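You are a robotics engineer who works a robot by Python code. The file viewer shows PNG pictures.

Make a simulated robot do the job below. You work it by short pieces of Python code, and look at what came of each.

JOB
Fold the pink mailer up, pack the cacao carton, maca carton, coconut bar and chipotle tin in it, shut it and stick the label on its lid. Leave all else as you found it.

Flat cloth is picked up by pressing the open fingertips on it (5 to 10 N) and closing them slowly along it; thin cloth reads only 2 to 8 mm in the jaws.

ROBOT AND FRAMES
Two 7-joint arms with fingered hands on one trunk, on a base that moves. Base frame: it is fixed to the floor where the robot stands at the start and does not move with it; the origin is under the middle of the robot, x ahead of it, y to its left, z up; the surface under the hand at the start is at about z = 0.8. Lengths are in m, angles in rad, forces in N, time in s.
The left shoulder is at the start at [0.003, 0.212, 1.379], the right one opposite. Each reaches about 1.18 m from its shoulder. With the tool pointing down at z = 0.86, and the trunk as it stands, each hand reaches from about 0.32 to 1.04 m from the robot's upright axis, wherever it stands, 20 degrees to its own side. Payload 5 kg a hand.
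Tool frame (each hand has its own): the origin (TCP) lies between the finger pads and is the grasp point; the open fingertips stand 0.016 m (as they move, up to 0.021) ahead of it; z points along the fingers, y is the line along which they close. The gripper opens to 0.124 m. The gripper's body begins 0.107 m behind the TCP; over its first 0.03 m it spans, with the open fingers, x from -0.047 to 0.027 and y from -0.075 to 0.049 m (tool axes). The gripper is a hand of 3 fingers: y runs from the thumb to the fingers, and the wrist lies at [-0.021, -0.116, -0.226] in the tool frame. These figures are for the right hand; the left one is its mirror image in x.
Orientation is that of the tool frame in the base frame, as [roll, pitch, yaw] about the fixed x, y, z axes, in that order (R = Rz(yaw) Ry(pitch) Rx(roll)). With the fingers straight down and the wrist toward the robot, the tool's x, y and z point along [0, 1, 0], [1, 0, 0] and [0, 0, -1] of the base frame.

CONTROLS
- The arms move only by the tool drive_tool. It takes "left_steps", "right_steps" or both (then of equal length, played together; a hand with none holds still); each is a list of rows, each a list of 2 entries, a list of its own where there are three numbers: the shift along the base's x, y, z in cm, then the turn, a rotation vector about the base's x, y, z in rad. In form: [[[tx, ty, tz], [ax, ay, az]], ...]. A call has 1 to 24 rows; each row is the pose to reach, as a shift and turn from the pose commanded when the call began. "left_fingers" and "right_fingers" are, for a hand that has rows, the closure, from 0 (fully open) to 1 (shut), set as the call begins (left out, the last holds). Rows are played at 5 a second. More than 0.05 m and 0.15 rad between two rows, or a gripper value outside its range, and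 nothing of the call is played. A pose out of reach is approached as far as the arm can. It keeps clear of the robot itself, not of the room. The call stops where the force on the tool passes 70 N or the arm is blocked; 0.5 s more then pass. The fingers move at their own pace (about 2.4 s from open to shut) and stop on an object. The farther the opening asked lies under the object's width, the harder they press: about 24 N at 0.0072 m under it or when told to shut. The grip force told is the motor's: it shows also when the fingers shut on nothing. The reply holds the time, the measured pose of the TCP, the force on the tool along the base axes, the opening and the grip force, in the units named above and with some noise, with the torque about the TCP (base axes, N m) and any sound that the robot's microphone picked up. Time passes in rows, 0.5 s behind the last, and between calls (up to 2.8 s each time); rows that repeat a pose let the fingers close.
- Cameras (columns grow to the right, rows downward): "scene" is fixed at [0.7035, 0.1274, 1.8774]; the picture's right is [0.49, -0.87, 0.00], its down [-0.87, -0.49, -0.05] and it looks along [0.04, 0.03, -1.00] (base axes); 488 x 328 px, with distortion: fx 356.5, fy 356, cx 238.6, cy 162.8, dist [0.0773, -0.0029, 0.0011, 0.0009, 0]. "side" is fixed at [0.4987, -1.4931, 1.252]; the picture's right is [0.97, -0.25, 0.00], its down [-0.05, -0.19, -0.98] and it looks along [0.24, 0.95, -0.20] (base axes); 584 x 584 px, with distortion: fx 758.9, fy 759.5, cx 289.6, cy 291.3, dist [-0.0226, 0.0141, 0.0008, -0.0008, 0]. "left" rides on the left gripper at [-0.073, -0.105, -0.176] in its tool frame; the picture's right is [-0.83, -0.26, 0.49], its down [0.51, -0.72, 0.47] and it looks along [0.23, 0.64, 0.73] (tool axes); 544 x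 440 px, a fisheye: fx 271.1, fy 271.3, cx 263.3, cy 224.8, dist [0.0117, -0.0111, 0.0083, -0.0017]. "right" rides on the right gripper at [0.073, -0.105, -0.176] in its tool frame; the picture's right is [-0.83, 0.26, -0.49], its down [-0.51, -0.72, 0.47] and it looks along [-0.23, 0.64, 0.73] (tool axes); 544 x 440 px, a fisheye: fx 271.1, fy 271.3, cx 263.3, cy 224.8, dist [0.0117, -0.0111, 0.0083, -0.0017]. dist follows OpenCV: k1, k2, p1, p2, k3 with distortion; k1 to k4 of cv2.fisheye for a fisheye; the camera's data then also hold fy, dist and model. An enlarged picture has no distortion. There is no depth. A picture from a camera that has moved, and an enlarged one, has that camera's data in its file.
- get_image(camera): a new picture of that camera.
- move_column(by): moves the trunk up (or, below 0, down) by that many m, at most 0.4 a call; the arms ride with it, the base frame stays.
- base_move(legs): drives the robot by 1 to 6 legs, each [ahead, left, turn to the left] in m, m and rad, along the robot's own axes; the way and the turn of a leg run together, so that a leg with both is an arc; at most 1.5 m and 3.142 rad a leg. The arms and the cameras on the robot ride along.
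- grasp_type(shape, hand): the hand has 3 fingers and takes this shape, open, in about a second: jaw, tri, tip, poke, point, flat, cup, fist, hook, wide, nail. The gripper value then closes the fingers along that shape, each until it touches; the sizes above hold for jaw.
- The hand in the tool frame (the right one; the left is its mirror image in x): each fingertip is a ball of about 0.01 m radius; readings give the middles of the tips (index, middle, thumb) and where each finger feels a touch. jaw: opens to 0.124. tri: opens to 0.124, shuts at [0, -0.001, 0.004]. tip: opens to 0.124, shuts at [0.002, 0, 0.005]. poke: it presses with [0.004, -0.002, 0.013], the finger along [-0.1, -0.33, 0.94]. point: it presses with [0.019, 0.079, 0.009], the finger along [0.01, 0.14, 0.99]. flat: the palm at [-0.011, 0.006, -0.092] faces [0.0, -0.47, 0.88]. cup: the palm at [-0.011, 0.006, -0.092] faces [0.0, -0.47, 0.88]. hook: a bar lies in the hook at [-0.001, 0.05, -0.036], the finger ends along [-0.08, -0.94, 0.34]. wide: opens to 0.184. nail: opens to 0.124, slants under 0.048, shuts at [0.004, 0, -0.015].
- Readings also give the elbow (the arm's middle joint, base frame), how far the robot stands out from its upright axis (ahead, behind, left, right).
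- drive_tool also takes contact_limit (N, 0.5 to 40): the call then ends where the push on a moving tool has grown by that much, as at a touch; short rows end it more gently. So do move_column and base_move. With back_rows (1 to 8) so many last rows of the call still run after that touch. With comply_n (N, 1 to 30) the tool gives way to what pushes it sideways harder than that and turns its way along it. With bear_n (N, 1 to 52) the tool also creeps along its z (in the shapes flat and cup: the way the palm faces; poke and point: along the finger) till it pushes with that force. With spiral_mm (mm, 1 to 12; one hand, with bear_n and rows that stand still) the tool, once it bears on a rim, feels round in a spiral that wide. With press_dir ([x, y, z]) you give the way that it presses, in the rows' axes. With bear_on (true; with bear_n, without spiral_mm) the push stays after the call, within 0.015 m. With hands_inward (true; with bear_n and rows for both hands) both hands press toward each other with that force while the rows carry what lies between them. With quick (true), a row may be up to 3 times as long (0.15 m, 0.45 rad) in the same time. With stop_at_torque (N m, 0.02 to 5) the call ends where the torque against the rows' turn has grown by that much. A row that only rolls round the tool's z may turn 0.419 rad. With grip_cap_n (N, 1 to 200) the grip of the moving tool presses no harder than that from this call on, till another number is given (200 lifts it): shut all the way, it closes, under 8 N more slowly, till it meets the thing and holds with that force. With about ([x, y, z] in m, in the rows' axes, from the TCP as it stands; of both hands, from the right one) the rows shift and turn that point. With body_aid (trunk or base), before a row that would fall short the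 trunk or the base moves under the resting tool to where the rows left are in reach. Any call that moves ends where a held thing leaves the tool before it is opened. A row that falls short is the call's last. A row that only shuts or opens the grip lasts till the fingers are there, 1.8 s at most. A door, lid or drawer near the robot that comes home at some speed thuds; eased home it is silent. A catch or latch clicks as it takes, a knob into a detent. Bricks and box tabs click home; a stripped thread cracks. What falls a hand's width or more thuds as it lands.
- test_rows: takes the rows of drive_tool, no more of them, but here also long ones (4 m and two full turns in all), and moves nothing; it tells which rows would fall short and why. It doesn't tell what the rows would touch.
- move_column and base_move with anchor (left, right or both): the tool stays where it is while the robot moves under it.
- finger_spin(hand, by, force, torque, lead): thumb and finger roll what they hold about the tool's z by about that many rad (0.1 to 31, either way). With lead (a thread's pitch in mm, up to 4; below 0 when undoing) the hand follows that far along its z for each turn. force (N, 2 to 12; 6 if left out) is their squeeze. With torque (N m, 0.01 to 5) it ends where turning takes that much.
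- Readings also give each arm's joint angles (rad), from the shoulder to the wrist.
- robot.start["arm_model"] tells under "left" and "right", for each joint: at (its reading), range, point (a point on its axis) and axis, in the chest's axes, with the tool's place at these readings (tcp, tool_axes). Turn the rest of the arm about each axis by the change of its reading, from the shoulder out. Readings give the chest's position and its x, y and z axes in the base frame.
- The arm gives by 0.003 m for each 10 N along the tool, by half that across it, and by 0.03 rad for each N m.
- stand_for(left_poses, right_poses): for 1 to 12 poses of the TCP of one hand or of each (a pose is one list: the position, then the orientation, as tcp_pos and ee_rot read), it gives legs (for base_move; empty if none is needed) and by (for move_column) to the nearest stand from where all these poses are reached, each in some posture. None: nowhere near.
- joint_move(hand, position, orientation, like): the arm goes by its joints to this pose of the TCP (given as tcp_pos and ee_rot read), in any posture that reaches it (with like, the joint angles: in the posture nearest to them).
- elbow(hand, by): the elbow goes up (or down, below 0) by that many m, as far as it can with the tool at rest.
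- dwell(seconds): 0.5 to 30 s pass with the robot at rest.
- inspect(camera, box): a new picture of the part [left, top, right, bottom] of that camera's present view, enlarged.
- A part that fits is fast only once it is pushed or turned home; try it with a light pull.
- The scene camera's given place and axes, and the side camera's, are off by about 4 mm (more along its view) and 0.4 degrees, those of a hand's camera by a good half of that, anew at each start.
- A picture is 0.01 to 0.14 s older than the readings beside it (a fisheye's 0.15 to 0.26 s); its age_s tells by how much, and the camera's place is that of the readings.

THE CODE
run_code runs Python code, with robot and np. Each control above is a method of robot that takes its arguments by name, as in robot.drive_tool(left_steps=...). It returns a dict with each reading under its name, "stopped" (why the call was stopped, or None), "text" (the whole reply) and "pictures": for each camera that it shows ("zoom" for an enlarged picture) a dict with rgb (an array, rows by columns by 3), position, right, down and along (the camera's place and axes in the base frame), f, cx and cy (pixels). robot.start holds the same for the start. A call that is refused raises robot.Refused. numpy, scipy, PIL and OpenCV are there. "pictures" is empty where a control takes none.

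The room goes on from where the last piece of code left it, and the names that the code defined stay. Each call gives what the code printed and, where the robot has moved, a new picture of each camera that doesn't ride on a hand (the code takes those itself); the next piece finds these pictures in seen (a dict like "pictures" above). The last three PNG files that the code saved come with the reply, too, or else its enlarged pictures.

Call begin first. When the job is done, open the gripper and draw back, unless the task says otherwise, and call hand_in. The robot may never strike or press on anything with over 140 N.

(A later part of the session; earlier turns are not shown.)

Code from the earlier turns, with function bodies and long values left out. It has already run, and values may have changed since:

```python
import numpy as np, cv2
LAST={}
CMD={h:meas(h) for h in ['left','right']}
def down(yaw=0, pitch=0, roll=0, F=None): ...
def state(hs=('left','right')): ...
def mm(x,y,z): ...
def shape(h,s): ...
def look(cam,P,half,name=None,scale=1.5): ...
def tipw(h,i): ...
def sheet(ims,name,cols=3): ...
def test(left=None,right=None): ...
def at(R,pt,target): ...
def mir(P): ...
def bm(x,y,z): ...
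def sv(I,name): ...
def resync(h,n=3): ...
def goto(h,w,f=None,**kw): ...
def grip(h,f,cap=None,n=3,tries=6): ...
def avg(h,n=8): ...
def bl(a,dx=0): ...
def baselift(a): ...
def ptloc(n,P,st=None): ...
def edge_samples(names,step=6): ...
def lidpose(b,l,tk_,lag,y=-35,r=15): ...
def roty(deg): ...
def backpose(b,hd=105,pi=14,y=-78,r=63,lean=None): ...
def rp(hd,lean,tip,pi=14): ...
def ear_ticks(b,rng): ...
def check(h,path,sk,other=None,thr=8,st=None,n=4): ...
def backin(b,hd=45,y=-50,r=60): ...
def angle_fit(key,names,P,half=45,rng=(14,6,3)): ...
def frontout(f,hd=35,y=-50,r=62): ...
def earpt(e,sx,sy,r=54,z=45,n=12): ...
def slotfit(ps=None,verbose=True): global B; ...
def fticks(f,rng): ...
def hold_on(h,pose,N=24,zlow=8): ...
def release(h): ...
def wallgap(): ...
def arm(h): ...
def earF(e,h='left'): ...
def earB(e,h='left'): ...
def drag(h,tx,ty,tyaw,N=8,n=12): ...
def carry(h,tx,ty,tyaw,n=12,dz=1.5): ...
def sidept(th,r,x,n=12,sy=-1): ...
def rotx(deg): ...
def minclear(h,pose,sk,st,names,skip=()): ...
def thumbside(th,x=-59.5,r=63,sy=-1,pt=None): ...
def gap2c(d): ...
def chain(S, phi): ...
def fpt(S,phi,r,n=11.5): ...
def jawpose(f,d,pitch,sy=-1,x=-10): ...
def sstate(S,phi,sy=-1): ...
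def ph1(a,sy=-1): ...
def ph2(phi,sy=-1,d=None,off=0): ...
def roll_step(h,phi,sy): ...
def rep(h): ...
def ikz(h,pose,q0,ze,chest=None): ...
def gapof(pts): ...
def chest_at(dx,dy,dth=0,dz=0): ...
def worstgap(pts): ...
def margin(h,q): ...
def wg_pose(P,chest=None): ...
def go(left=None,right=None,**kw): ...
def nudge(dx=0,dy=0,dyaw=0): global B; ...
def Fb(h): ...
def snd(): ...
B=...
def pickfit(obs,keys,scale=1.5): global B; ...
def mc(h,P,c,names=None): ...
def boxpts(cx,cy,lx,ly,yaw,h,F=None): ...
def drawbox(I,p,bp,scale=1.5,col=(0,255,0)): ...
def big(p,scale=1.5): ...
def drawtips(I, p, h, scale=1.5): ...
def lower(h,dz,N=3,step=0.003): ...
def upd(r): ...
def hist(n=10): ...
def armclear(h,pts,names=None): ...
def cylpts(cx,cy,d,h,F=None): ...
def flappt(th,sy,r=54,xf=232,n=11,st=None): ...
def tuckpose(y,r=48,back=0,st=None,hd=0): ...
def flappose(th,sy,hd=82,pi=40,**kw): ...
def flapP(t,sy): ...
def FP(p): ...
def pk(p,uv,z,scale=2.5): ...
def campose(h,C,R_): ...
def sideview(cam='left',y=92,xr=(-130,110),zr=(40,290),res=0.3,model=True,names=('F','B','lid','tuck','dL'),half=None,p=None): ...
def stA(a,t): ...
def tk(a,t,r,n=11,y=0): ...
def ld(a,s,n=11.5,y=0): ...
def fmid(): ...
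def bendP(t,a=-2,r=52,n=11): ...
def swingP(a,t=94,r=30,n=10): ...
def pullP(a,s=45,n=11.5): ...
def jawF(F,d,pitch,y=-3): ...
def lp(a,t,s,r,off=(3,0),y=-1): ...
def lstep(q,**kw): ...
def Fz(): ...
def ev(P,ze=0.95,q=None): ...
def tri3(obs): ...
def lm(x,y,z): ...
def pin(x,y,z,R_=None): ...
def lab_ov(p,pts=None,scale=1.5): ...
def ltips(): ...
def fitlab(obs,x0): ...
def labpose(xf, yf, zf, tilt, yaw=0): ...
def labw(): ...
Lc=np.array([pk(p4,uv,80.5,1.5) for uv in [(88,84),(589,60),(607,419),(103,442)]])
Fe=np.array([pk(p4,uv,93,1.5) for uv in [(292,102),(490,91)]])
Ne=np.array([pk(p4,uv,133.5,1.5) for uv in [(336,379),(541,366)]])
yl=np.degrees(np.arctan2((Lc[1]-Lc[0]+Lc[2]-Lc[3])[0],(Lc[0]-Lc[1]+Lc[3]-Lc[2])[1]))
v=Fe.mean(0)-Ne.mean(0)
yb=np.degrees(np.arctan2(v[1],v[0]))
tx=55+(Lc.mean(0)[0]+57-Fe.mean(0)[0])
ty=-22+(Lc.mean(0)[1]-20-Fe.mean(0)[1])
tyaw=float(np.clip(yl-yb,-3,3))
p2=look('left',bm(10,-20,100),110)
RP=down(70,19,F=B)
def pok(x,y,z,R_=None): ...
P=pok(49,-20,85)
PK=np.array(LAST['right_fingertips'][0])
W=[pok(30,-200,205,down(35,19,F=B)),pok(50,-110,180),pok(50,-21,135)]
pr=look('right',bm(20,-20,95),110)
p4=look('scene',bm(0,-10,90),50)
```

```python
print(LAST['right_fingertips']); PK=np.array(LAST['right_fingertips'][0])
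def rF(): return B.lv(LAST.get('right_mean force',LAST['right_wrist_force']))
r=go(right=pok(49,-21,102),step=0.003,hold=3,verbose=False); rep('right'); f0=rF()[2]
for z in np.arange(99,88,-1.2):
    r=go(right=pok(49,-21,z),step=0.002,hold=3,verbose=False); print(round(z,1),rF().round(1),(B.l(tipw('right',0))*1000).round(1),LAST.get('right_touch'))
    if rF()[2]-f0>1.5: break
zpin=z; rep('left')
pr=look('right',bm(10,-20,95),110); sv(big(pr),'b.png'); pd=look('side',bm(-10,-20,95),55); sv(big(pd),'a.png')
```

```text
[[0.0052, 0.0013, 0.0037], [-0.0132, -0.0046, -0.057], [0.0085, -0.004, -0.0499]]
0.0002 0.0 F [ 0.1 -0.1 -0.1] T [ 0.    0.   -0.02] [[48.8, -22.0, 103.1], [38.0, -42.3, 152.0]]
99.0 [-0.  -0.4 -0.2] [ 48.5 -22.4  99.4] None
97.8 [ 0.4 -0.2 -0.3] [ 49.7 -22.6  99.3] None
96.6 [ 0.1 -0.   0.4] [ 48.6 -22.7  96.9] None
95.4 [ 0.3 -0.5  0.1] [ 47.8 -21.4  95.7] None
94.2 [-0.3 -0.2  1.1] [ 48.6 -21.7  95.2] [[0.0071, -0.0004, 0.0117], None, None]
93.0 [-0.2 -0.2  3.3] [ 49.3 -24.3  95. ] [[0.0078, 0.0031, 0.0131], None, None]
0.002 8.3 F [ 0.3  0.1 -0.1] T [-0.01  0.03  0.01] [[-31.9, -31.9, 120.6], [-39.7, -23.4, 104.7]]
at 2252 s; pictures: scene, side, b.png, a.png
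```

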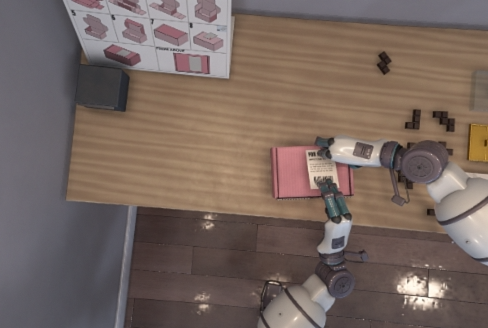

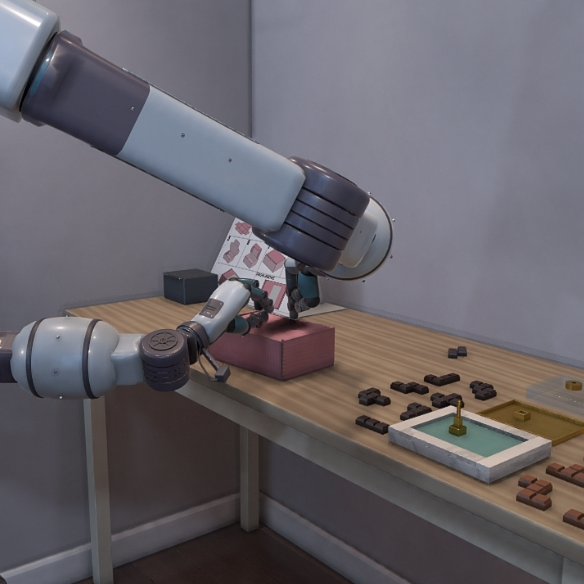

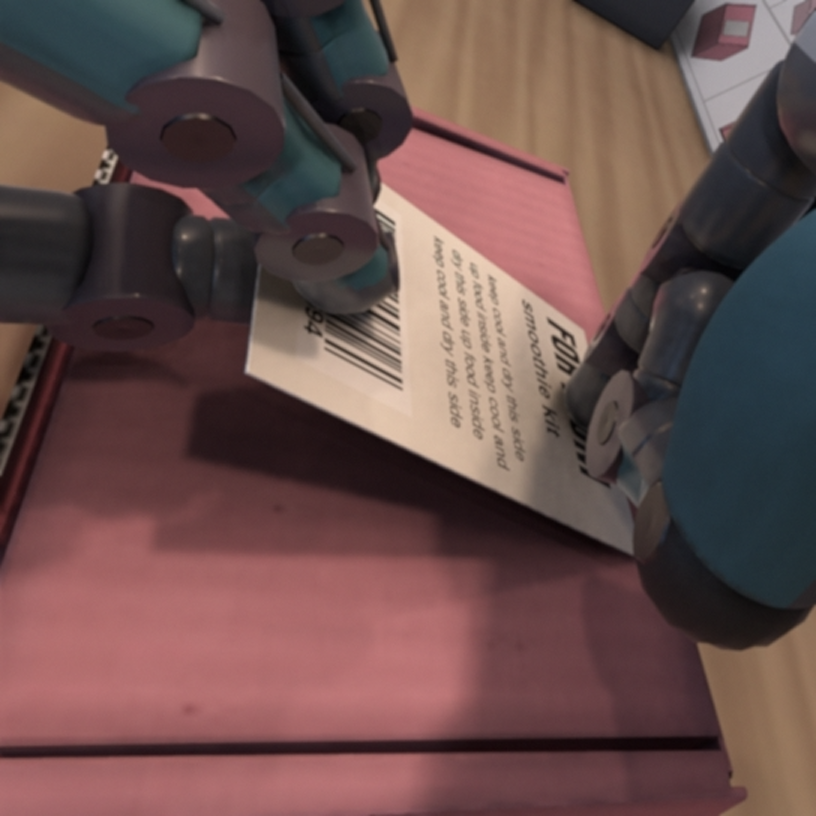

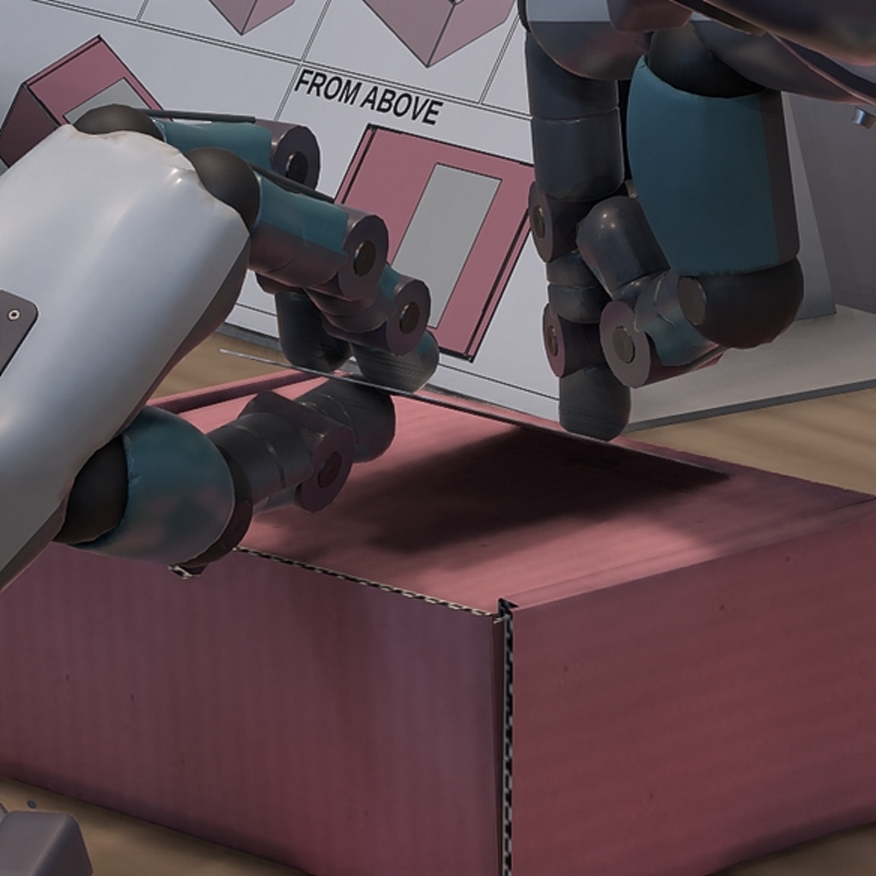

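```python
r=go(right=(None,None),hold=3,bear_n=3,bear_on=True,verbose=False); rep('right')
r=go(left=(CMD['left'][0]+[0,0,0.002],None),lf=0.88,hold=3,verbose=False); rep('left'); rep('right')
pd1=look('side',bm(-10,-20,95),55)
for k in range(3):
    r=go(left=(CMD['left'][0]+B.wv([-0.012,0,0]),None),step=0.002,hold=2,verbose=False); print(r['stopped'],LAST.get('left_touch')); rep('left'); rep('right')
pr=look('right',bm(0,-20,90),110); sv(big(pr),'b.png'); pd=look('side',bm(-10,-20,95),55); sheet([pd1,pd],'a.png',2)
p4=look('scene',bm(0,-10,90),50); sv(big(p4),'c.png')
```

```text
0.0002 0.1 F [0.3 0.2 3. ] T [ 0.03  0.02 -0.04] [[48.6, -22.0, 95.1], [37.8, -43.9, 144.4]]
0.0171 0.0 F [-0.1 -0.1 -0. ] T [-0.   -0.02 -0.03] [[-27.8, -32.1, 130.5], [-43.0, -24.2, 96.6]]
0.0002 0.0 F [0.2 0.3 2.2] T [0.01 0.   0.01] [[48.9, -23.4, 95.3], [36.8, -43.2, 144.6]]
None None
0.0162 0.2 F [-0.1 -0.1 -0.4] T [ 0.04 -0.    0.02] [[-40.8, -32.5, 131.9], [-54.7, -24.0, 98.5]]
0.0002 0.1 F [0.5 0.3 2.6] T [0.05 0.03 0.  ] [[48.3, -21.7, 93.6], [37.5, -41.9, 143.3]]
None None
0.0157 0.1 F [-0.1 -0.   0.4] T [-0.01  0.02  0.02] [[-52.7, -33.9, 132.8], [-66.6, -25.0, 101.2]]
0.0002 0.0 F [-0.3  0.5  0.9] T [0.01 0.   0.01] [[50.3, -22.3, 91.1], [37.7, -42.2, 140.3]]
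None None
0.0157 0.1 F [ 0.  -0.1  0.2] T [ 0.02 -0.03  0.01] [[-65.3, -31.8, 131.9], [-79.2, -23.0, 100.3]]
0.0002 0.0 F [0.2 0.7 2.8] T [ 0.02  0.02 -0.03] [[50.1, -21.9, 89.6], [38.9, -41.4, 138.5]]
at 2261 s; pictures: scene, side, b.png, a.png, c.png
```

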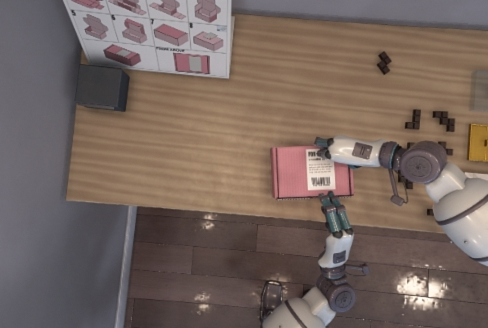

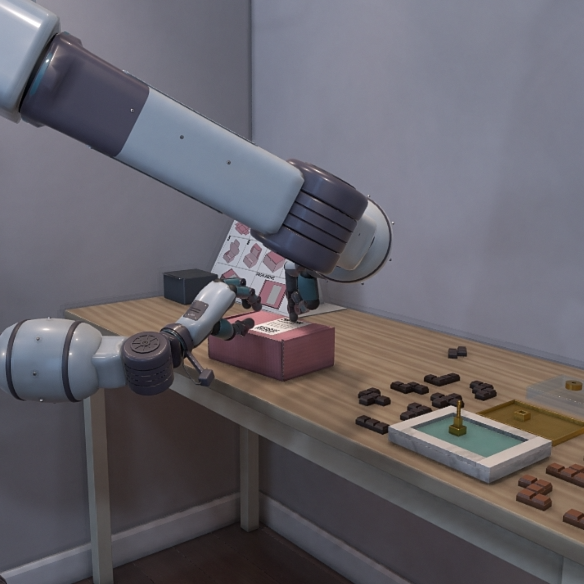

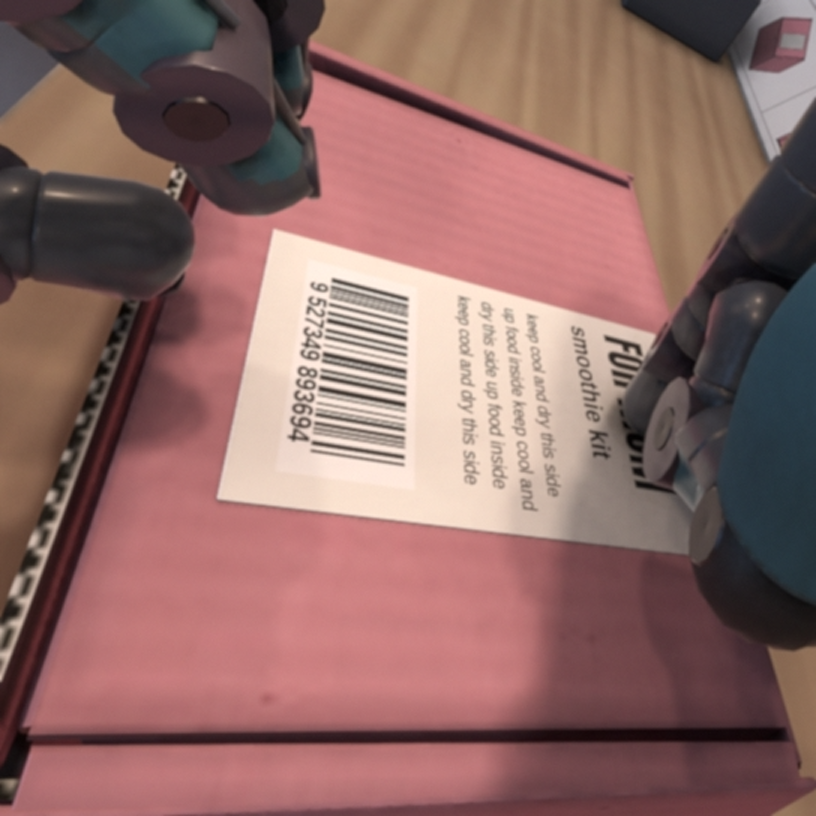

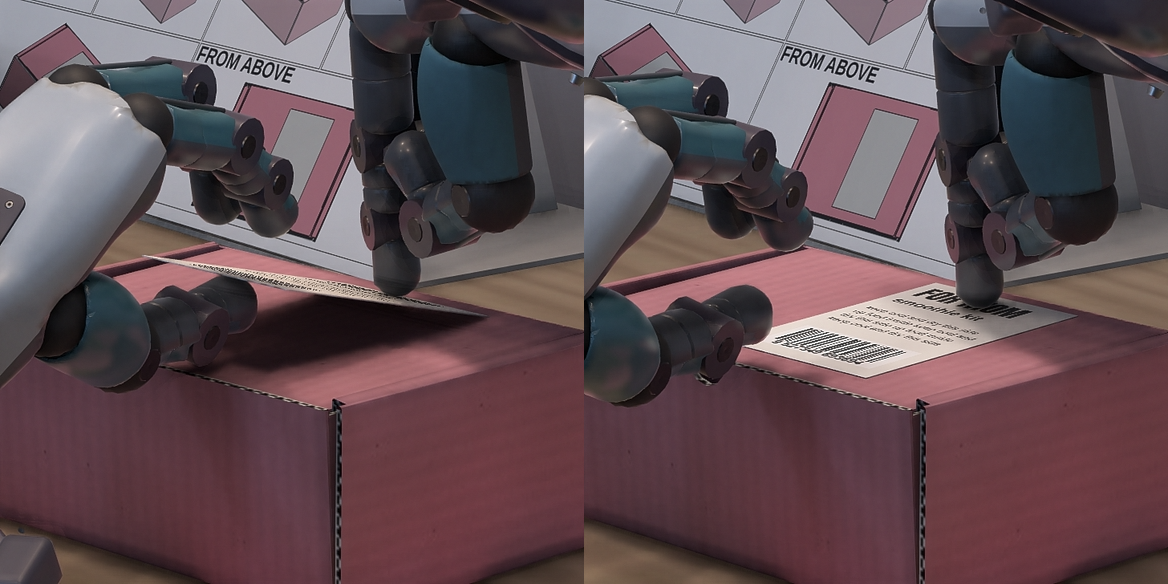

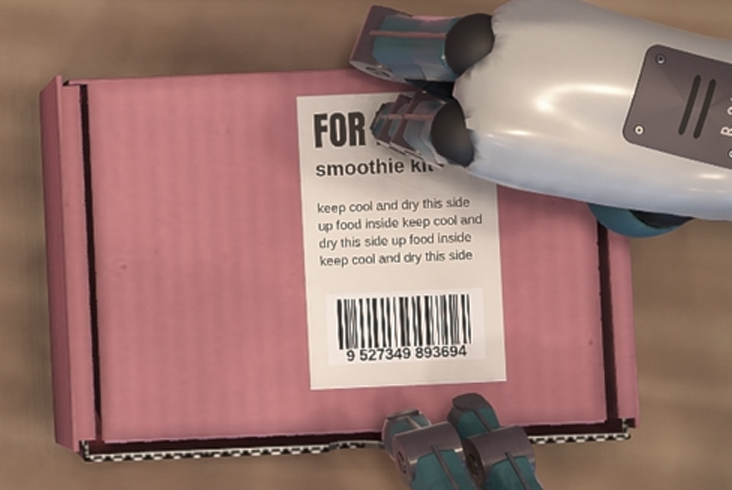

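```python
r=go(left=[(CMD['left'][0]+B.wv([-0.03,0,0.02]),None),(bm(-130,60,170),down(0,55,F=B))],step=0.015,verbose=False); print(r['stopped']); rep('right')
r=go(right=(None,None),hold=10,bear_n=8,verbose=False); rep('right')
def lift():
    r=go(right=(CMD['right'][0]+[0,0,0.010],None),step=0.004,verbose=False); resync('right',1)
def press(x,y,N=8,z0=94,n=12):
    goto('right',[pok(x+2,y,100),pok(x+2,y,z0)],step=0.012)
    r=go(right=(None,None),hold=n,bear_n=N,verbose=False); print((x,y),r['stopped'],rF().round(1),(B.l(tipw('right',0))*1000).round(1)); snd(); lift()
lift(); press(3,-21)
pr=look('right',bm(0,-20,90),130); sv(big(pr),'b.png'); pd=look('side',bm(-10,-20,75),75); sv(big(pd),'a.png')
```

```text
None
0.0002 0.1 F [1.1 1.6 3.8] T [ 0.04 -0.   -0.01] [[49.9, -22.2, 89.9], [38.7, -41.7, 138.8]]
0.0002 0.1 F [-1.1 -0.1  7.2] T [0.11 0.04 0.03] [[48.8, -23.3, 89.5], [37.5, -42.9, 138.3]]
(3, -21) None [ 0.  -1.3  6.9] [  7.  -23.2  87.7]
at 2275 s; pictures: scene, side, b.png, a.png
```

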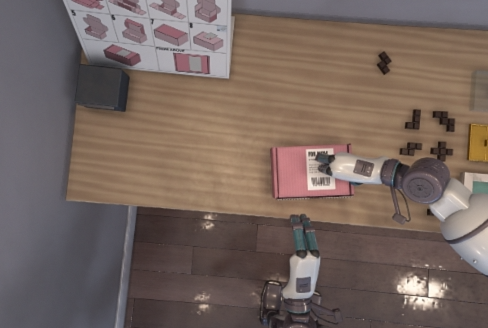

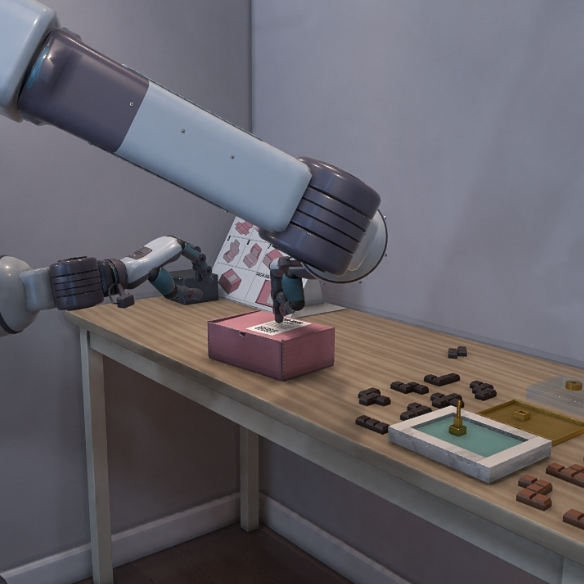

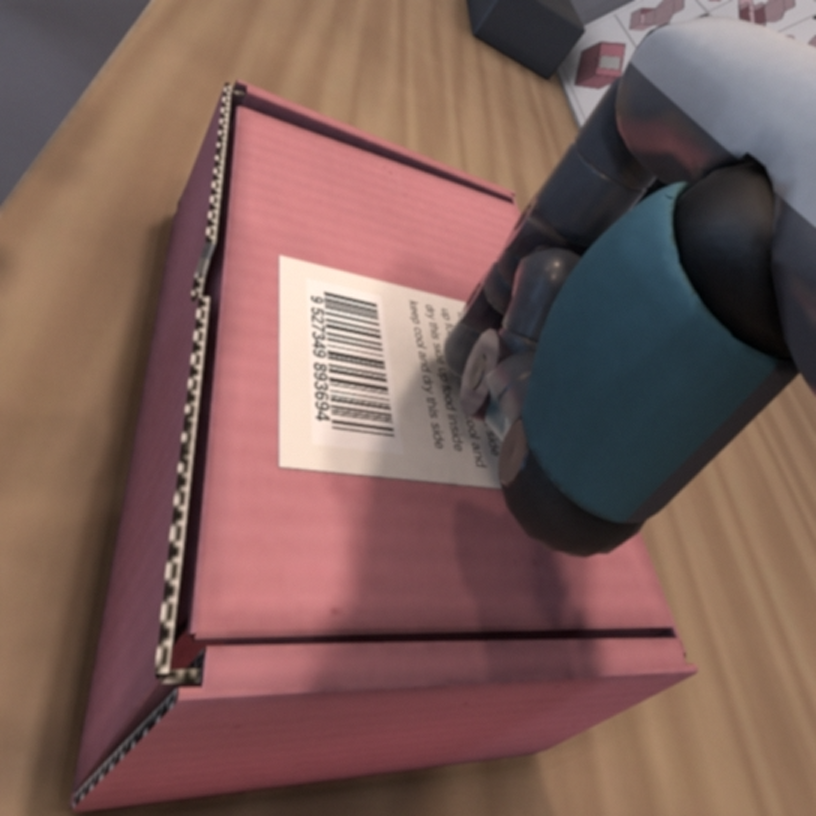

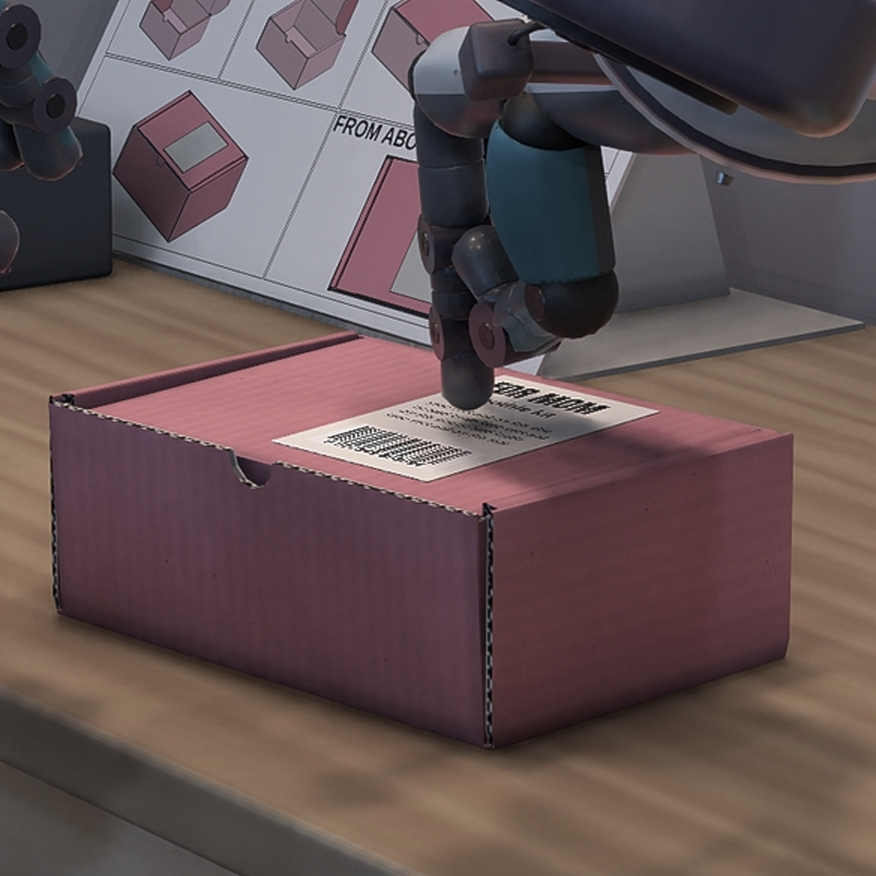

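```python
pts=[]
for i,x in enumerate((50,27,3,-21,-45)):
    ys=(-49,-21,7) if i%2==0 else (7,-21,-49)
    pts+=[(x,y) for y in ys]
for x,y in pts: press(x-1,y,N=10,z0=91.5-(60-x)*0.035,n=9)
p4=look('scene',bm(0,-10,90),50); sv(big(p4),'c.png'); pr=look('right',bm(0,-20,90),150); sv(big(pr),'b.png')
```

```text
(49, -49) None [-0.9 -0.9  8.9] [ 54.1 -48.7  89.4]
(49, -21) None [-0.7 -1.   9.2] [ 51.1 -21.6  88.1]
(49, 7) None [-0.1 -0.9  9.2] [52.   6.4 88.1]
(26, 7) None [-0.2 -1.4  9.4] [29.1  7.7 87.4]
(26, -21) None [-2.  -1.   9.4] [ 29.9 -19.4  89.2]
(26, -49) None [-0.1 -0.6  9.5] [ 27.9 -50.7  87.3]
(2, -49) None [-1.5 -0.6  9.2] [  5.9 -47.6  87.7]
(2, -21) None [-0.5 -0.5  9.6] [  6.  -21.8  87.8]
(2, 7) None [-0.4 -1.   9. ] [ 6.1  6.6 87.4]
(-22, 7) None [-0.3 -0.8  9.3] [-19.    4.4  87.2]
(-22, -21) None [-0.8 -1.   9.1] [-18.8 -22.6  87.2]
(-22, -49) None [-0.8 -0.7  9. ] [-16.7 -50.4  87.2]
(-46, -49) None [ 0.1 -0.8  9.1] [-41.6 -49.3  84.9]
(-46, -21) None [-0.3 -0.9  9. ] [-42.6 -23.   85.2]
(-46, 7) None [-0.8 -1.5  8.8] [-41.1   6.5  83.8]
at 2374 s; pictures: scene, side, c.png, b.png
```

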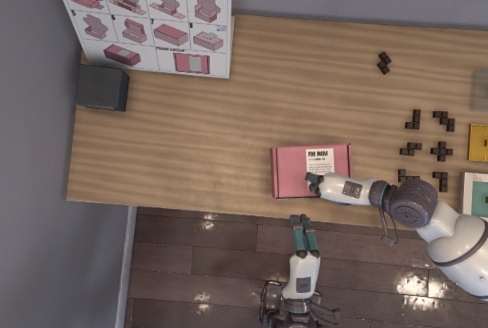

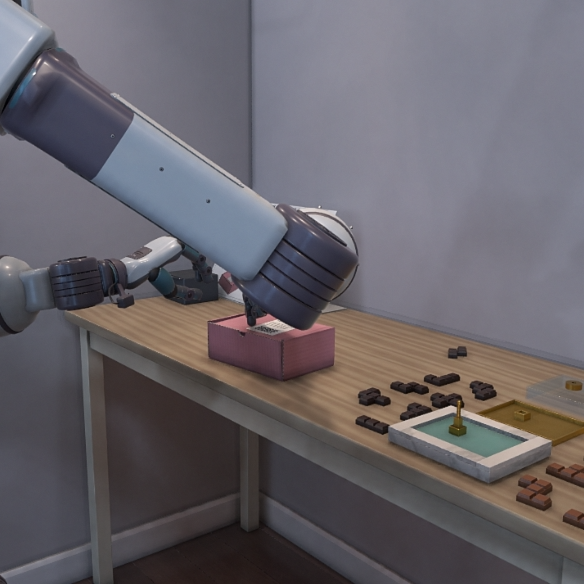

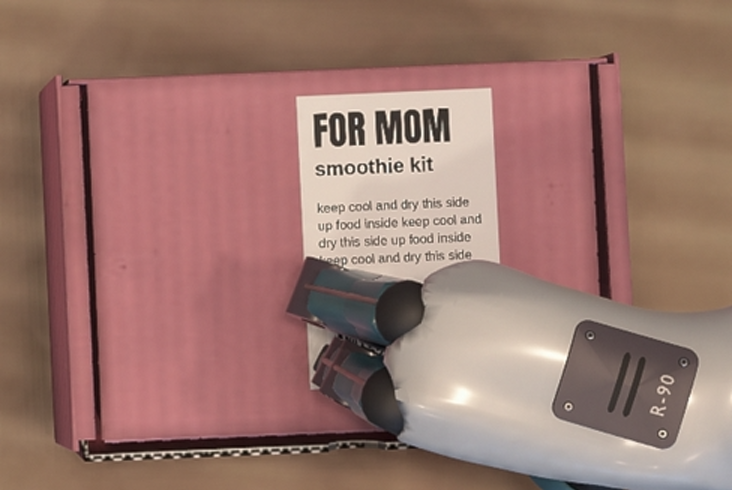

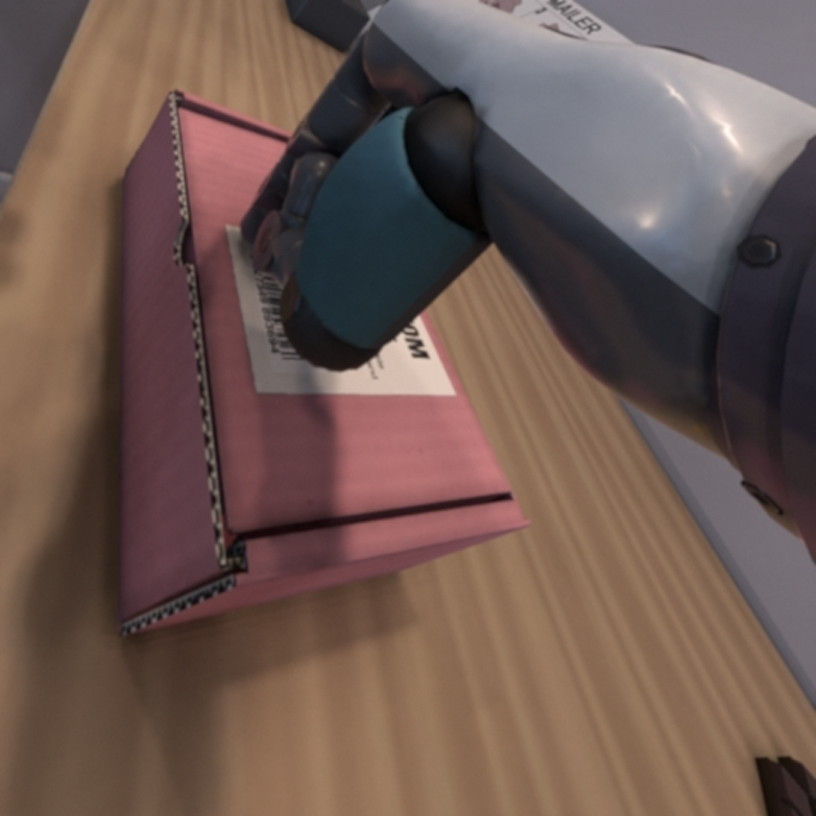

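```python
goto('right',[pok(3,-25,100),pok(3,-25,91)],step=0.012)
r=go(right=(None,None),hold=10,bear_n=2,verbose=False); print(rF().round(1),(B.l(tipw('right',0))*1000).round(1))
for k in range(4):
    r=go(right=(CMD['right'][0]+B.wv([0,0.004,0]),None),step=0.001,bear_n=2,verbose=False); print(B.lv(LAST['right_wrist_force']).round(1),(B.l(tipw('right',0))*1000).round(1))
lift(); snd()
r=go(right=[pok(3,-20,140),pok(10,-170,170)],step=0.02,verbose=False)
p5=look('scene',bm(0,-10,90),50); sv(big(p5),'c.png')
```

```text
[-0.  -0.2  1.4] [  3.4 -27.3  87. ]
[ 0.2 -1.   2.3] [  2.9 -22.4  88.1]
[-0.3 -1.1  2.8] [  2.8 -17.7  87.7]
[ 0.7 -0.9  3. ] [  4.8 -14.   89. ]
[ 0.3 -2.1  1.8] [ 4.9 -9.7 87.5]
at 2389 s; pictures: scene, side, c.png
```

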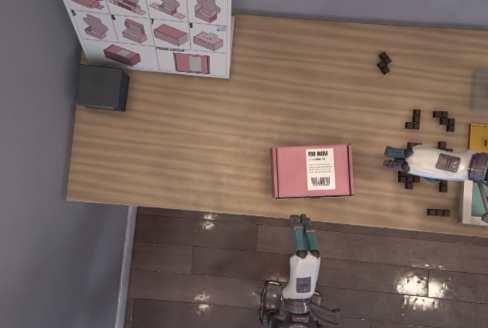

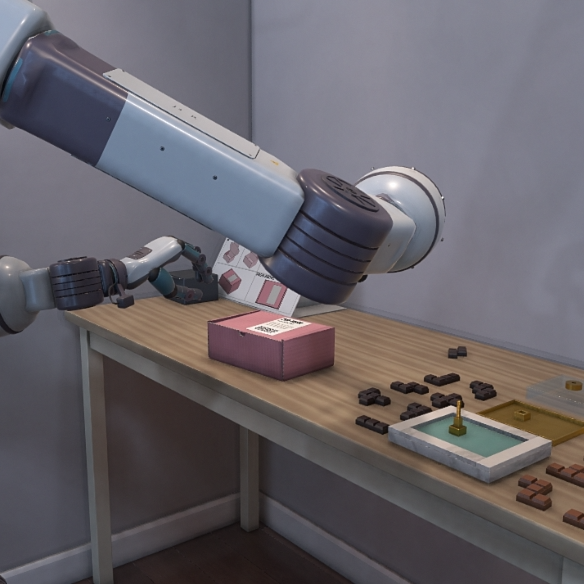

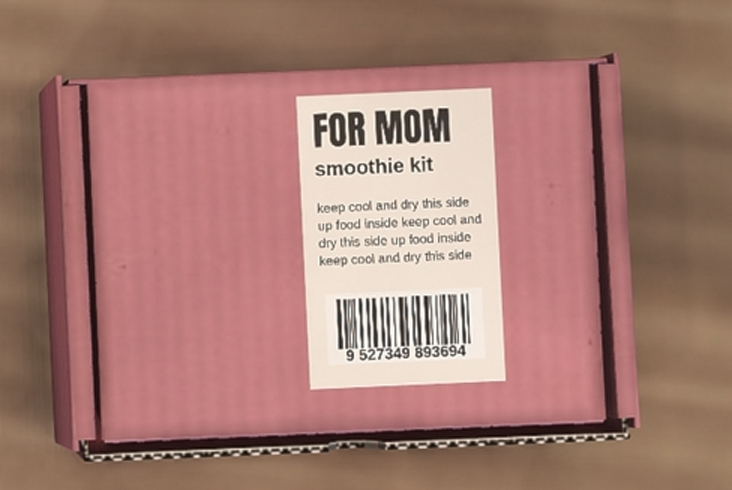

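```python
WR=[(mm(-30,-260,260),down(60,19)),(mm(-170,-420,300),down(20,19))]
WL=[(mm(-190,120,185),down(5,55)),(mm(-200,230,185),down(0,55))]
test(right=WR); test(left=WL); print([np.round(wg_pose(w),3) for w in WL])
r=go(left=WL,step=0.025,verbose=False); print(r['stopped']); r=go(left=(None,None),lf=0.0,hold=12,verbose=False)
r=go(right=WR,step=0.025,verbose=False); print(r['stopped']); shape('right','jaw'); r=go(right=(None,None),rf=0.0,hold=10,verbose=False)
upd(robot.dwell(seconds=20)); state(); snd(); print(wallgap())
pn=robot.get_image(camera='scene')['pictures']['scene']; p0=robot.start['pictures']['scene']
sv(np.vstack([big(p0,1.8),big(pn,1.8)]),'a.png')
pn2=robot.get_image(camera='side')['pictures']['side']; sheet([robot.start['pictures']['side'],pn2],'b.png',2)
pd=look('side',bm(0,-20,50),75); pL=look('left',bm(0,0,50),110); sheet([big(pd,1.2),big(pL,1.28)],'c.png',2)
```

```text
every row is in reach
right fingertips at the last pose, as now bent (base frame): [[0.803, -0.424, 1.095], [0.794, -0.453, 1.151], [0.783, -0.435, 1.145]]
every row is in reach
left fingertips at the last pose, as now bent (base frame): [[0.615, 0.182, 0.996], [0.608, 0.205, 0.996], [0.592, 0.184, 0.969]]
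[array([93.443,  0.462]), array([73.255,  0.519])]
None
None
  > stops so far: 2
right jaw [[0.0081, 0.0685, 0.0037], [-0.0152, 0.0634, 0.0048], [0.001, -0.0676, 0.0027]] 0.1107
left M [-199.2  230.4  184.9] err [ 0.8  0.4 -0.1] 0.005 F [ 0.   0.5 -0.4] w 0.1209 g 0.1 q [-0.64  0.78  0.31  2.11  1.55  0.26 -0.76]
right M [-172.5 -418.4  299.3] err [-2.5  1.6 -0.7] 0.017 F [ 0.5  0.1 -0.2] w 0.1168 g 0.0 q [ 0.75  1.18 -0.89  2.5   0.43 -1.06  1.01]
174.20421146744985
at 2429 s; pictures: scene, side, a.png, b.png, c.png
```

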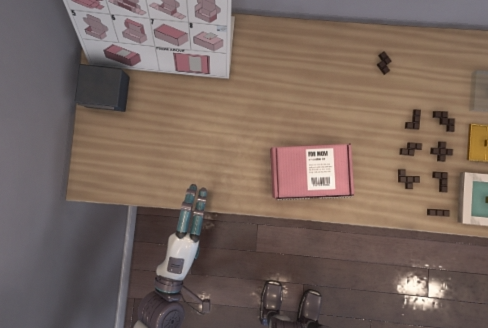

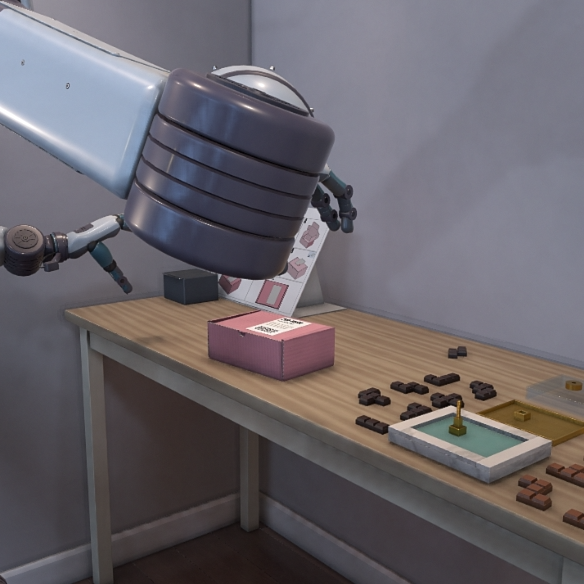

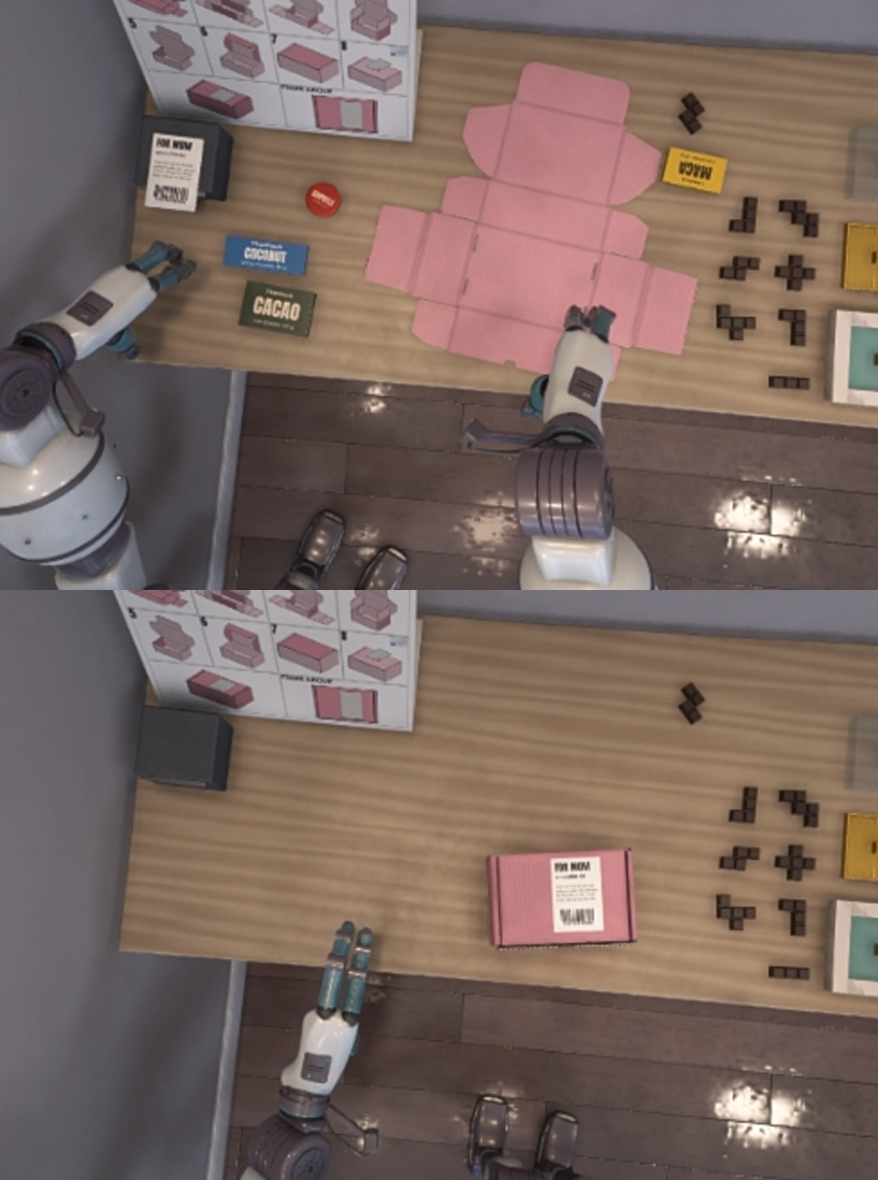

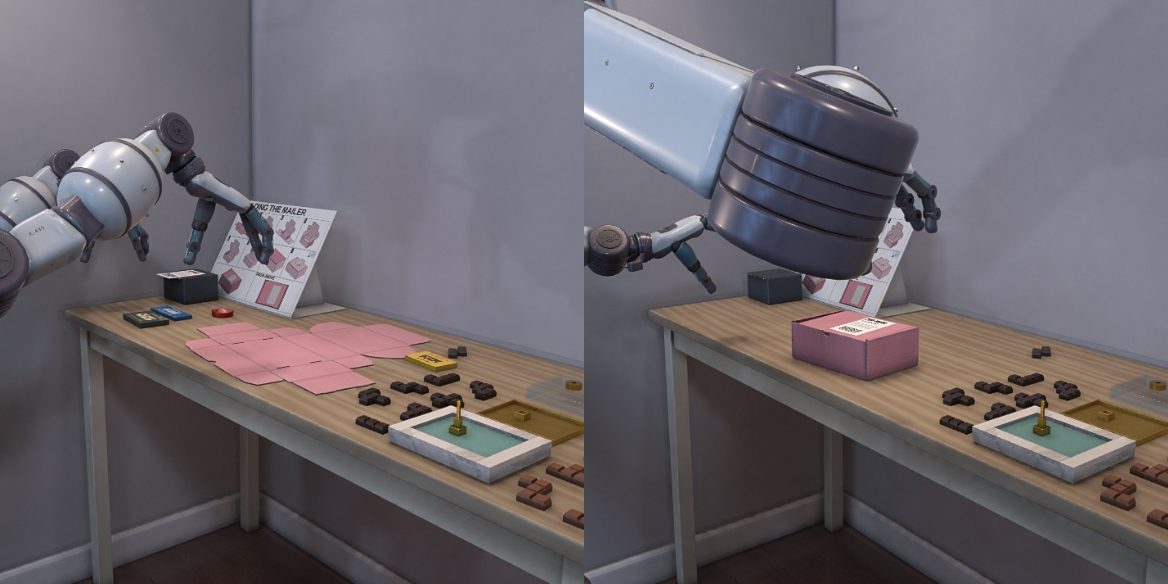

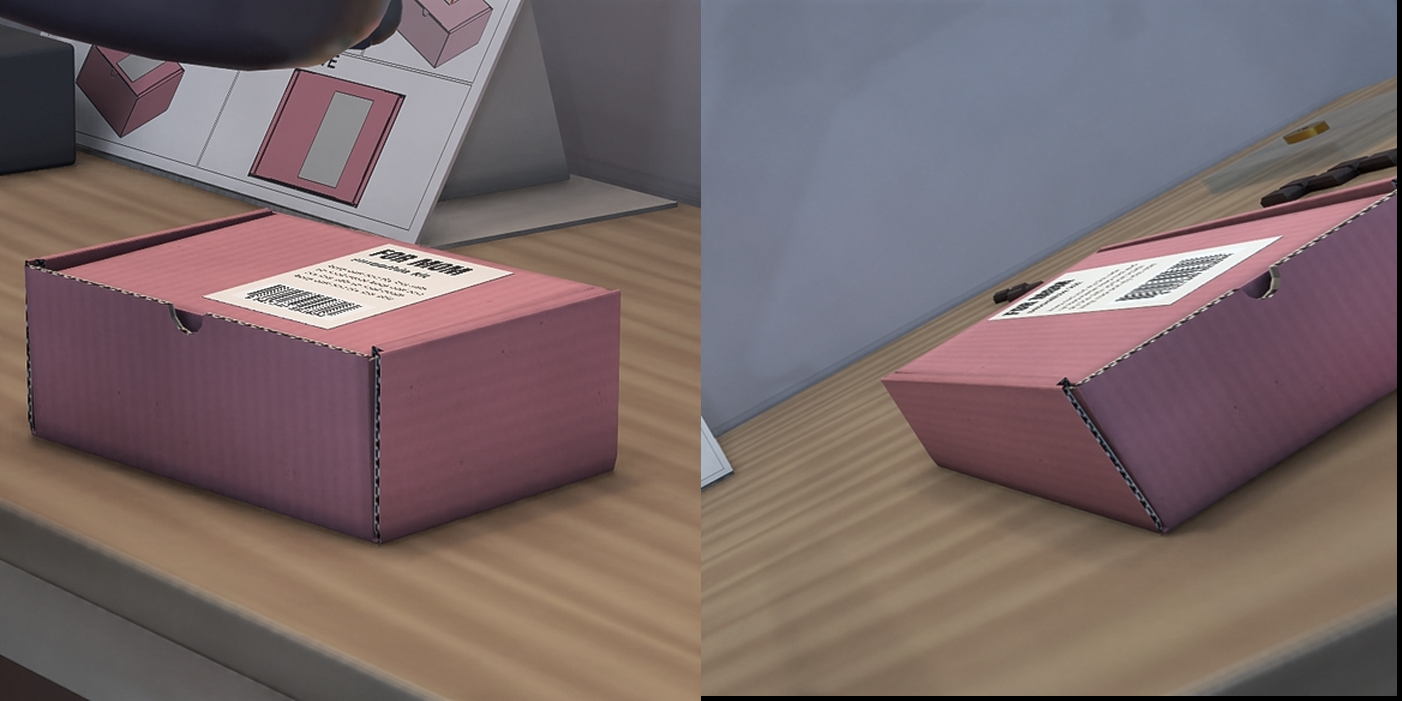

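Request:
hand_in()

```text
Handed in.
```

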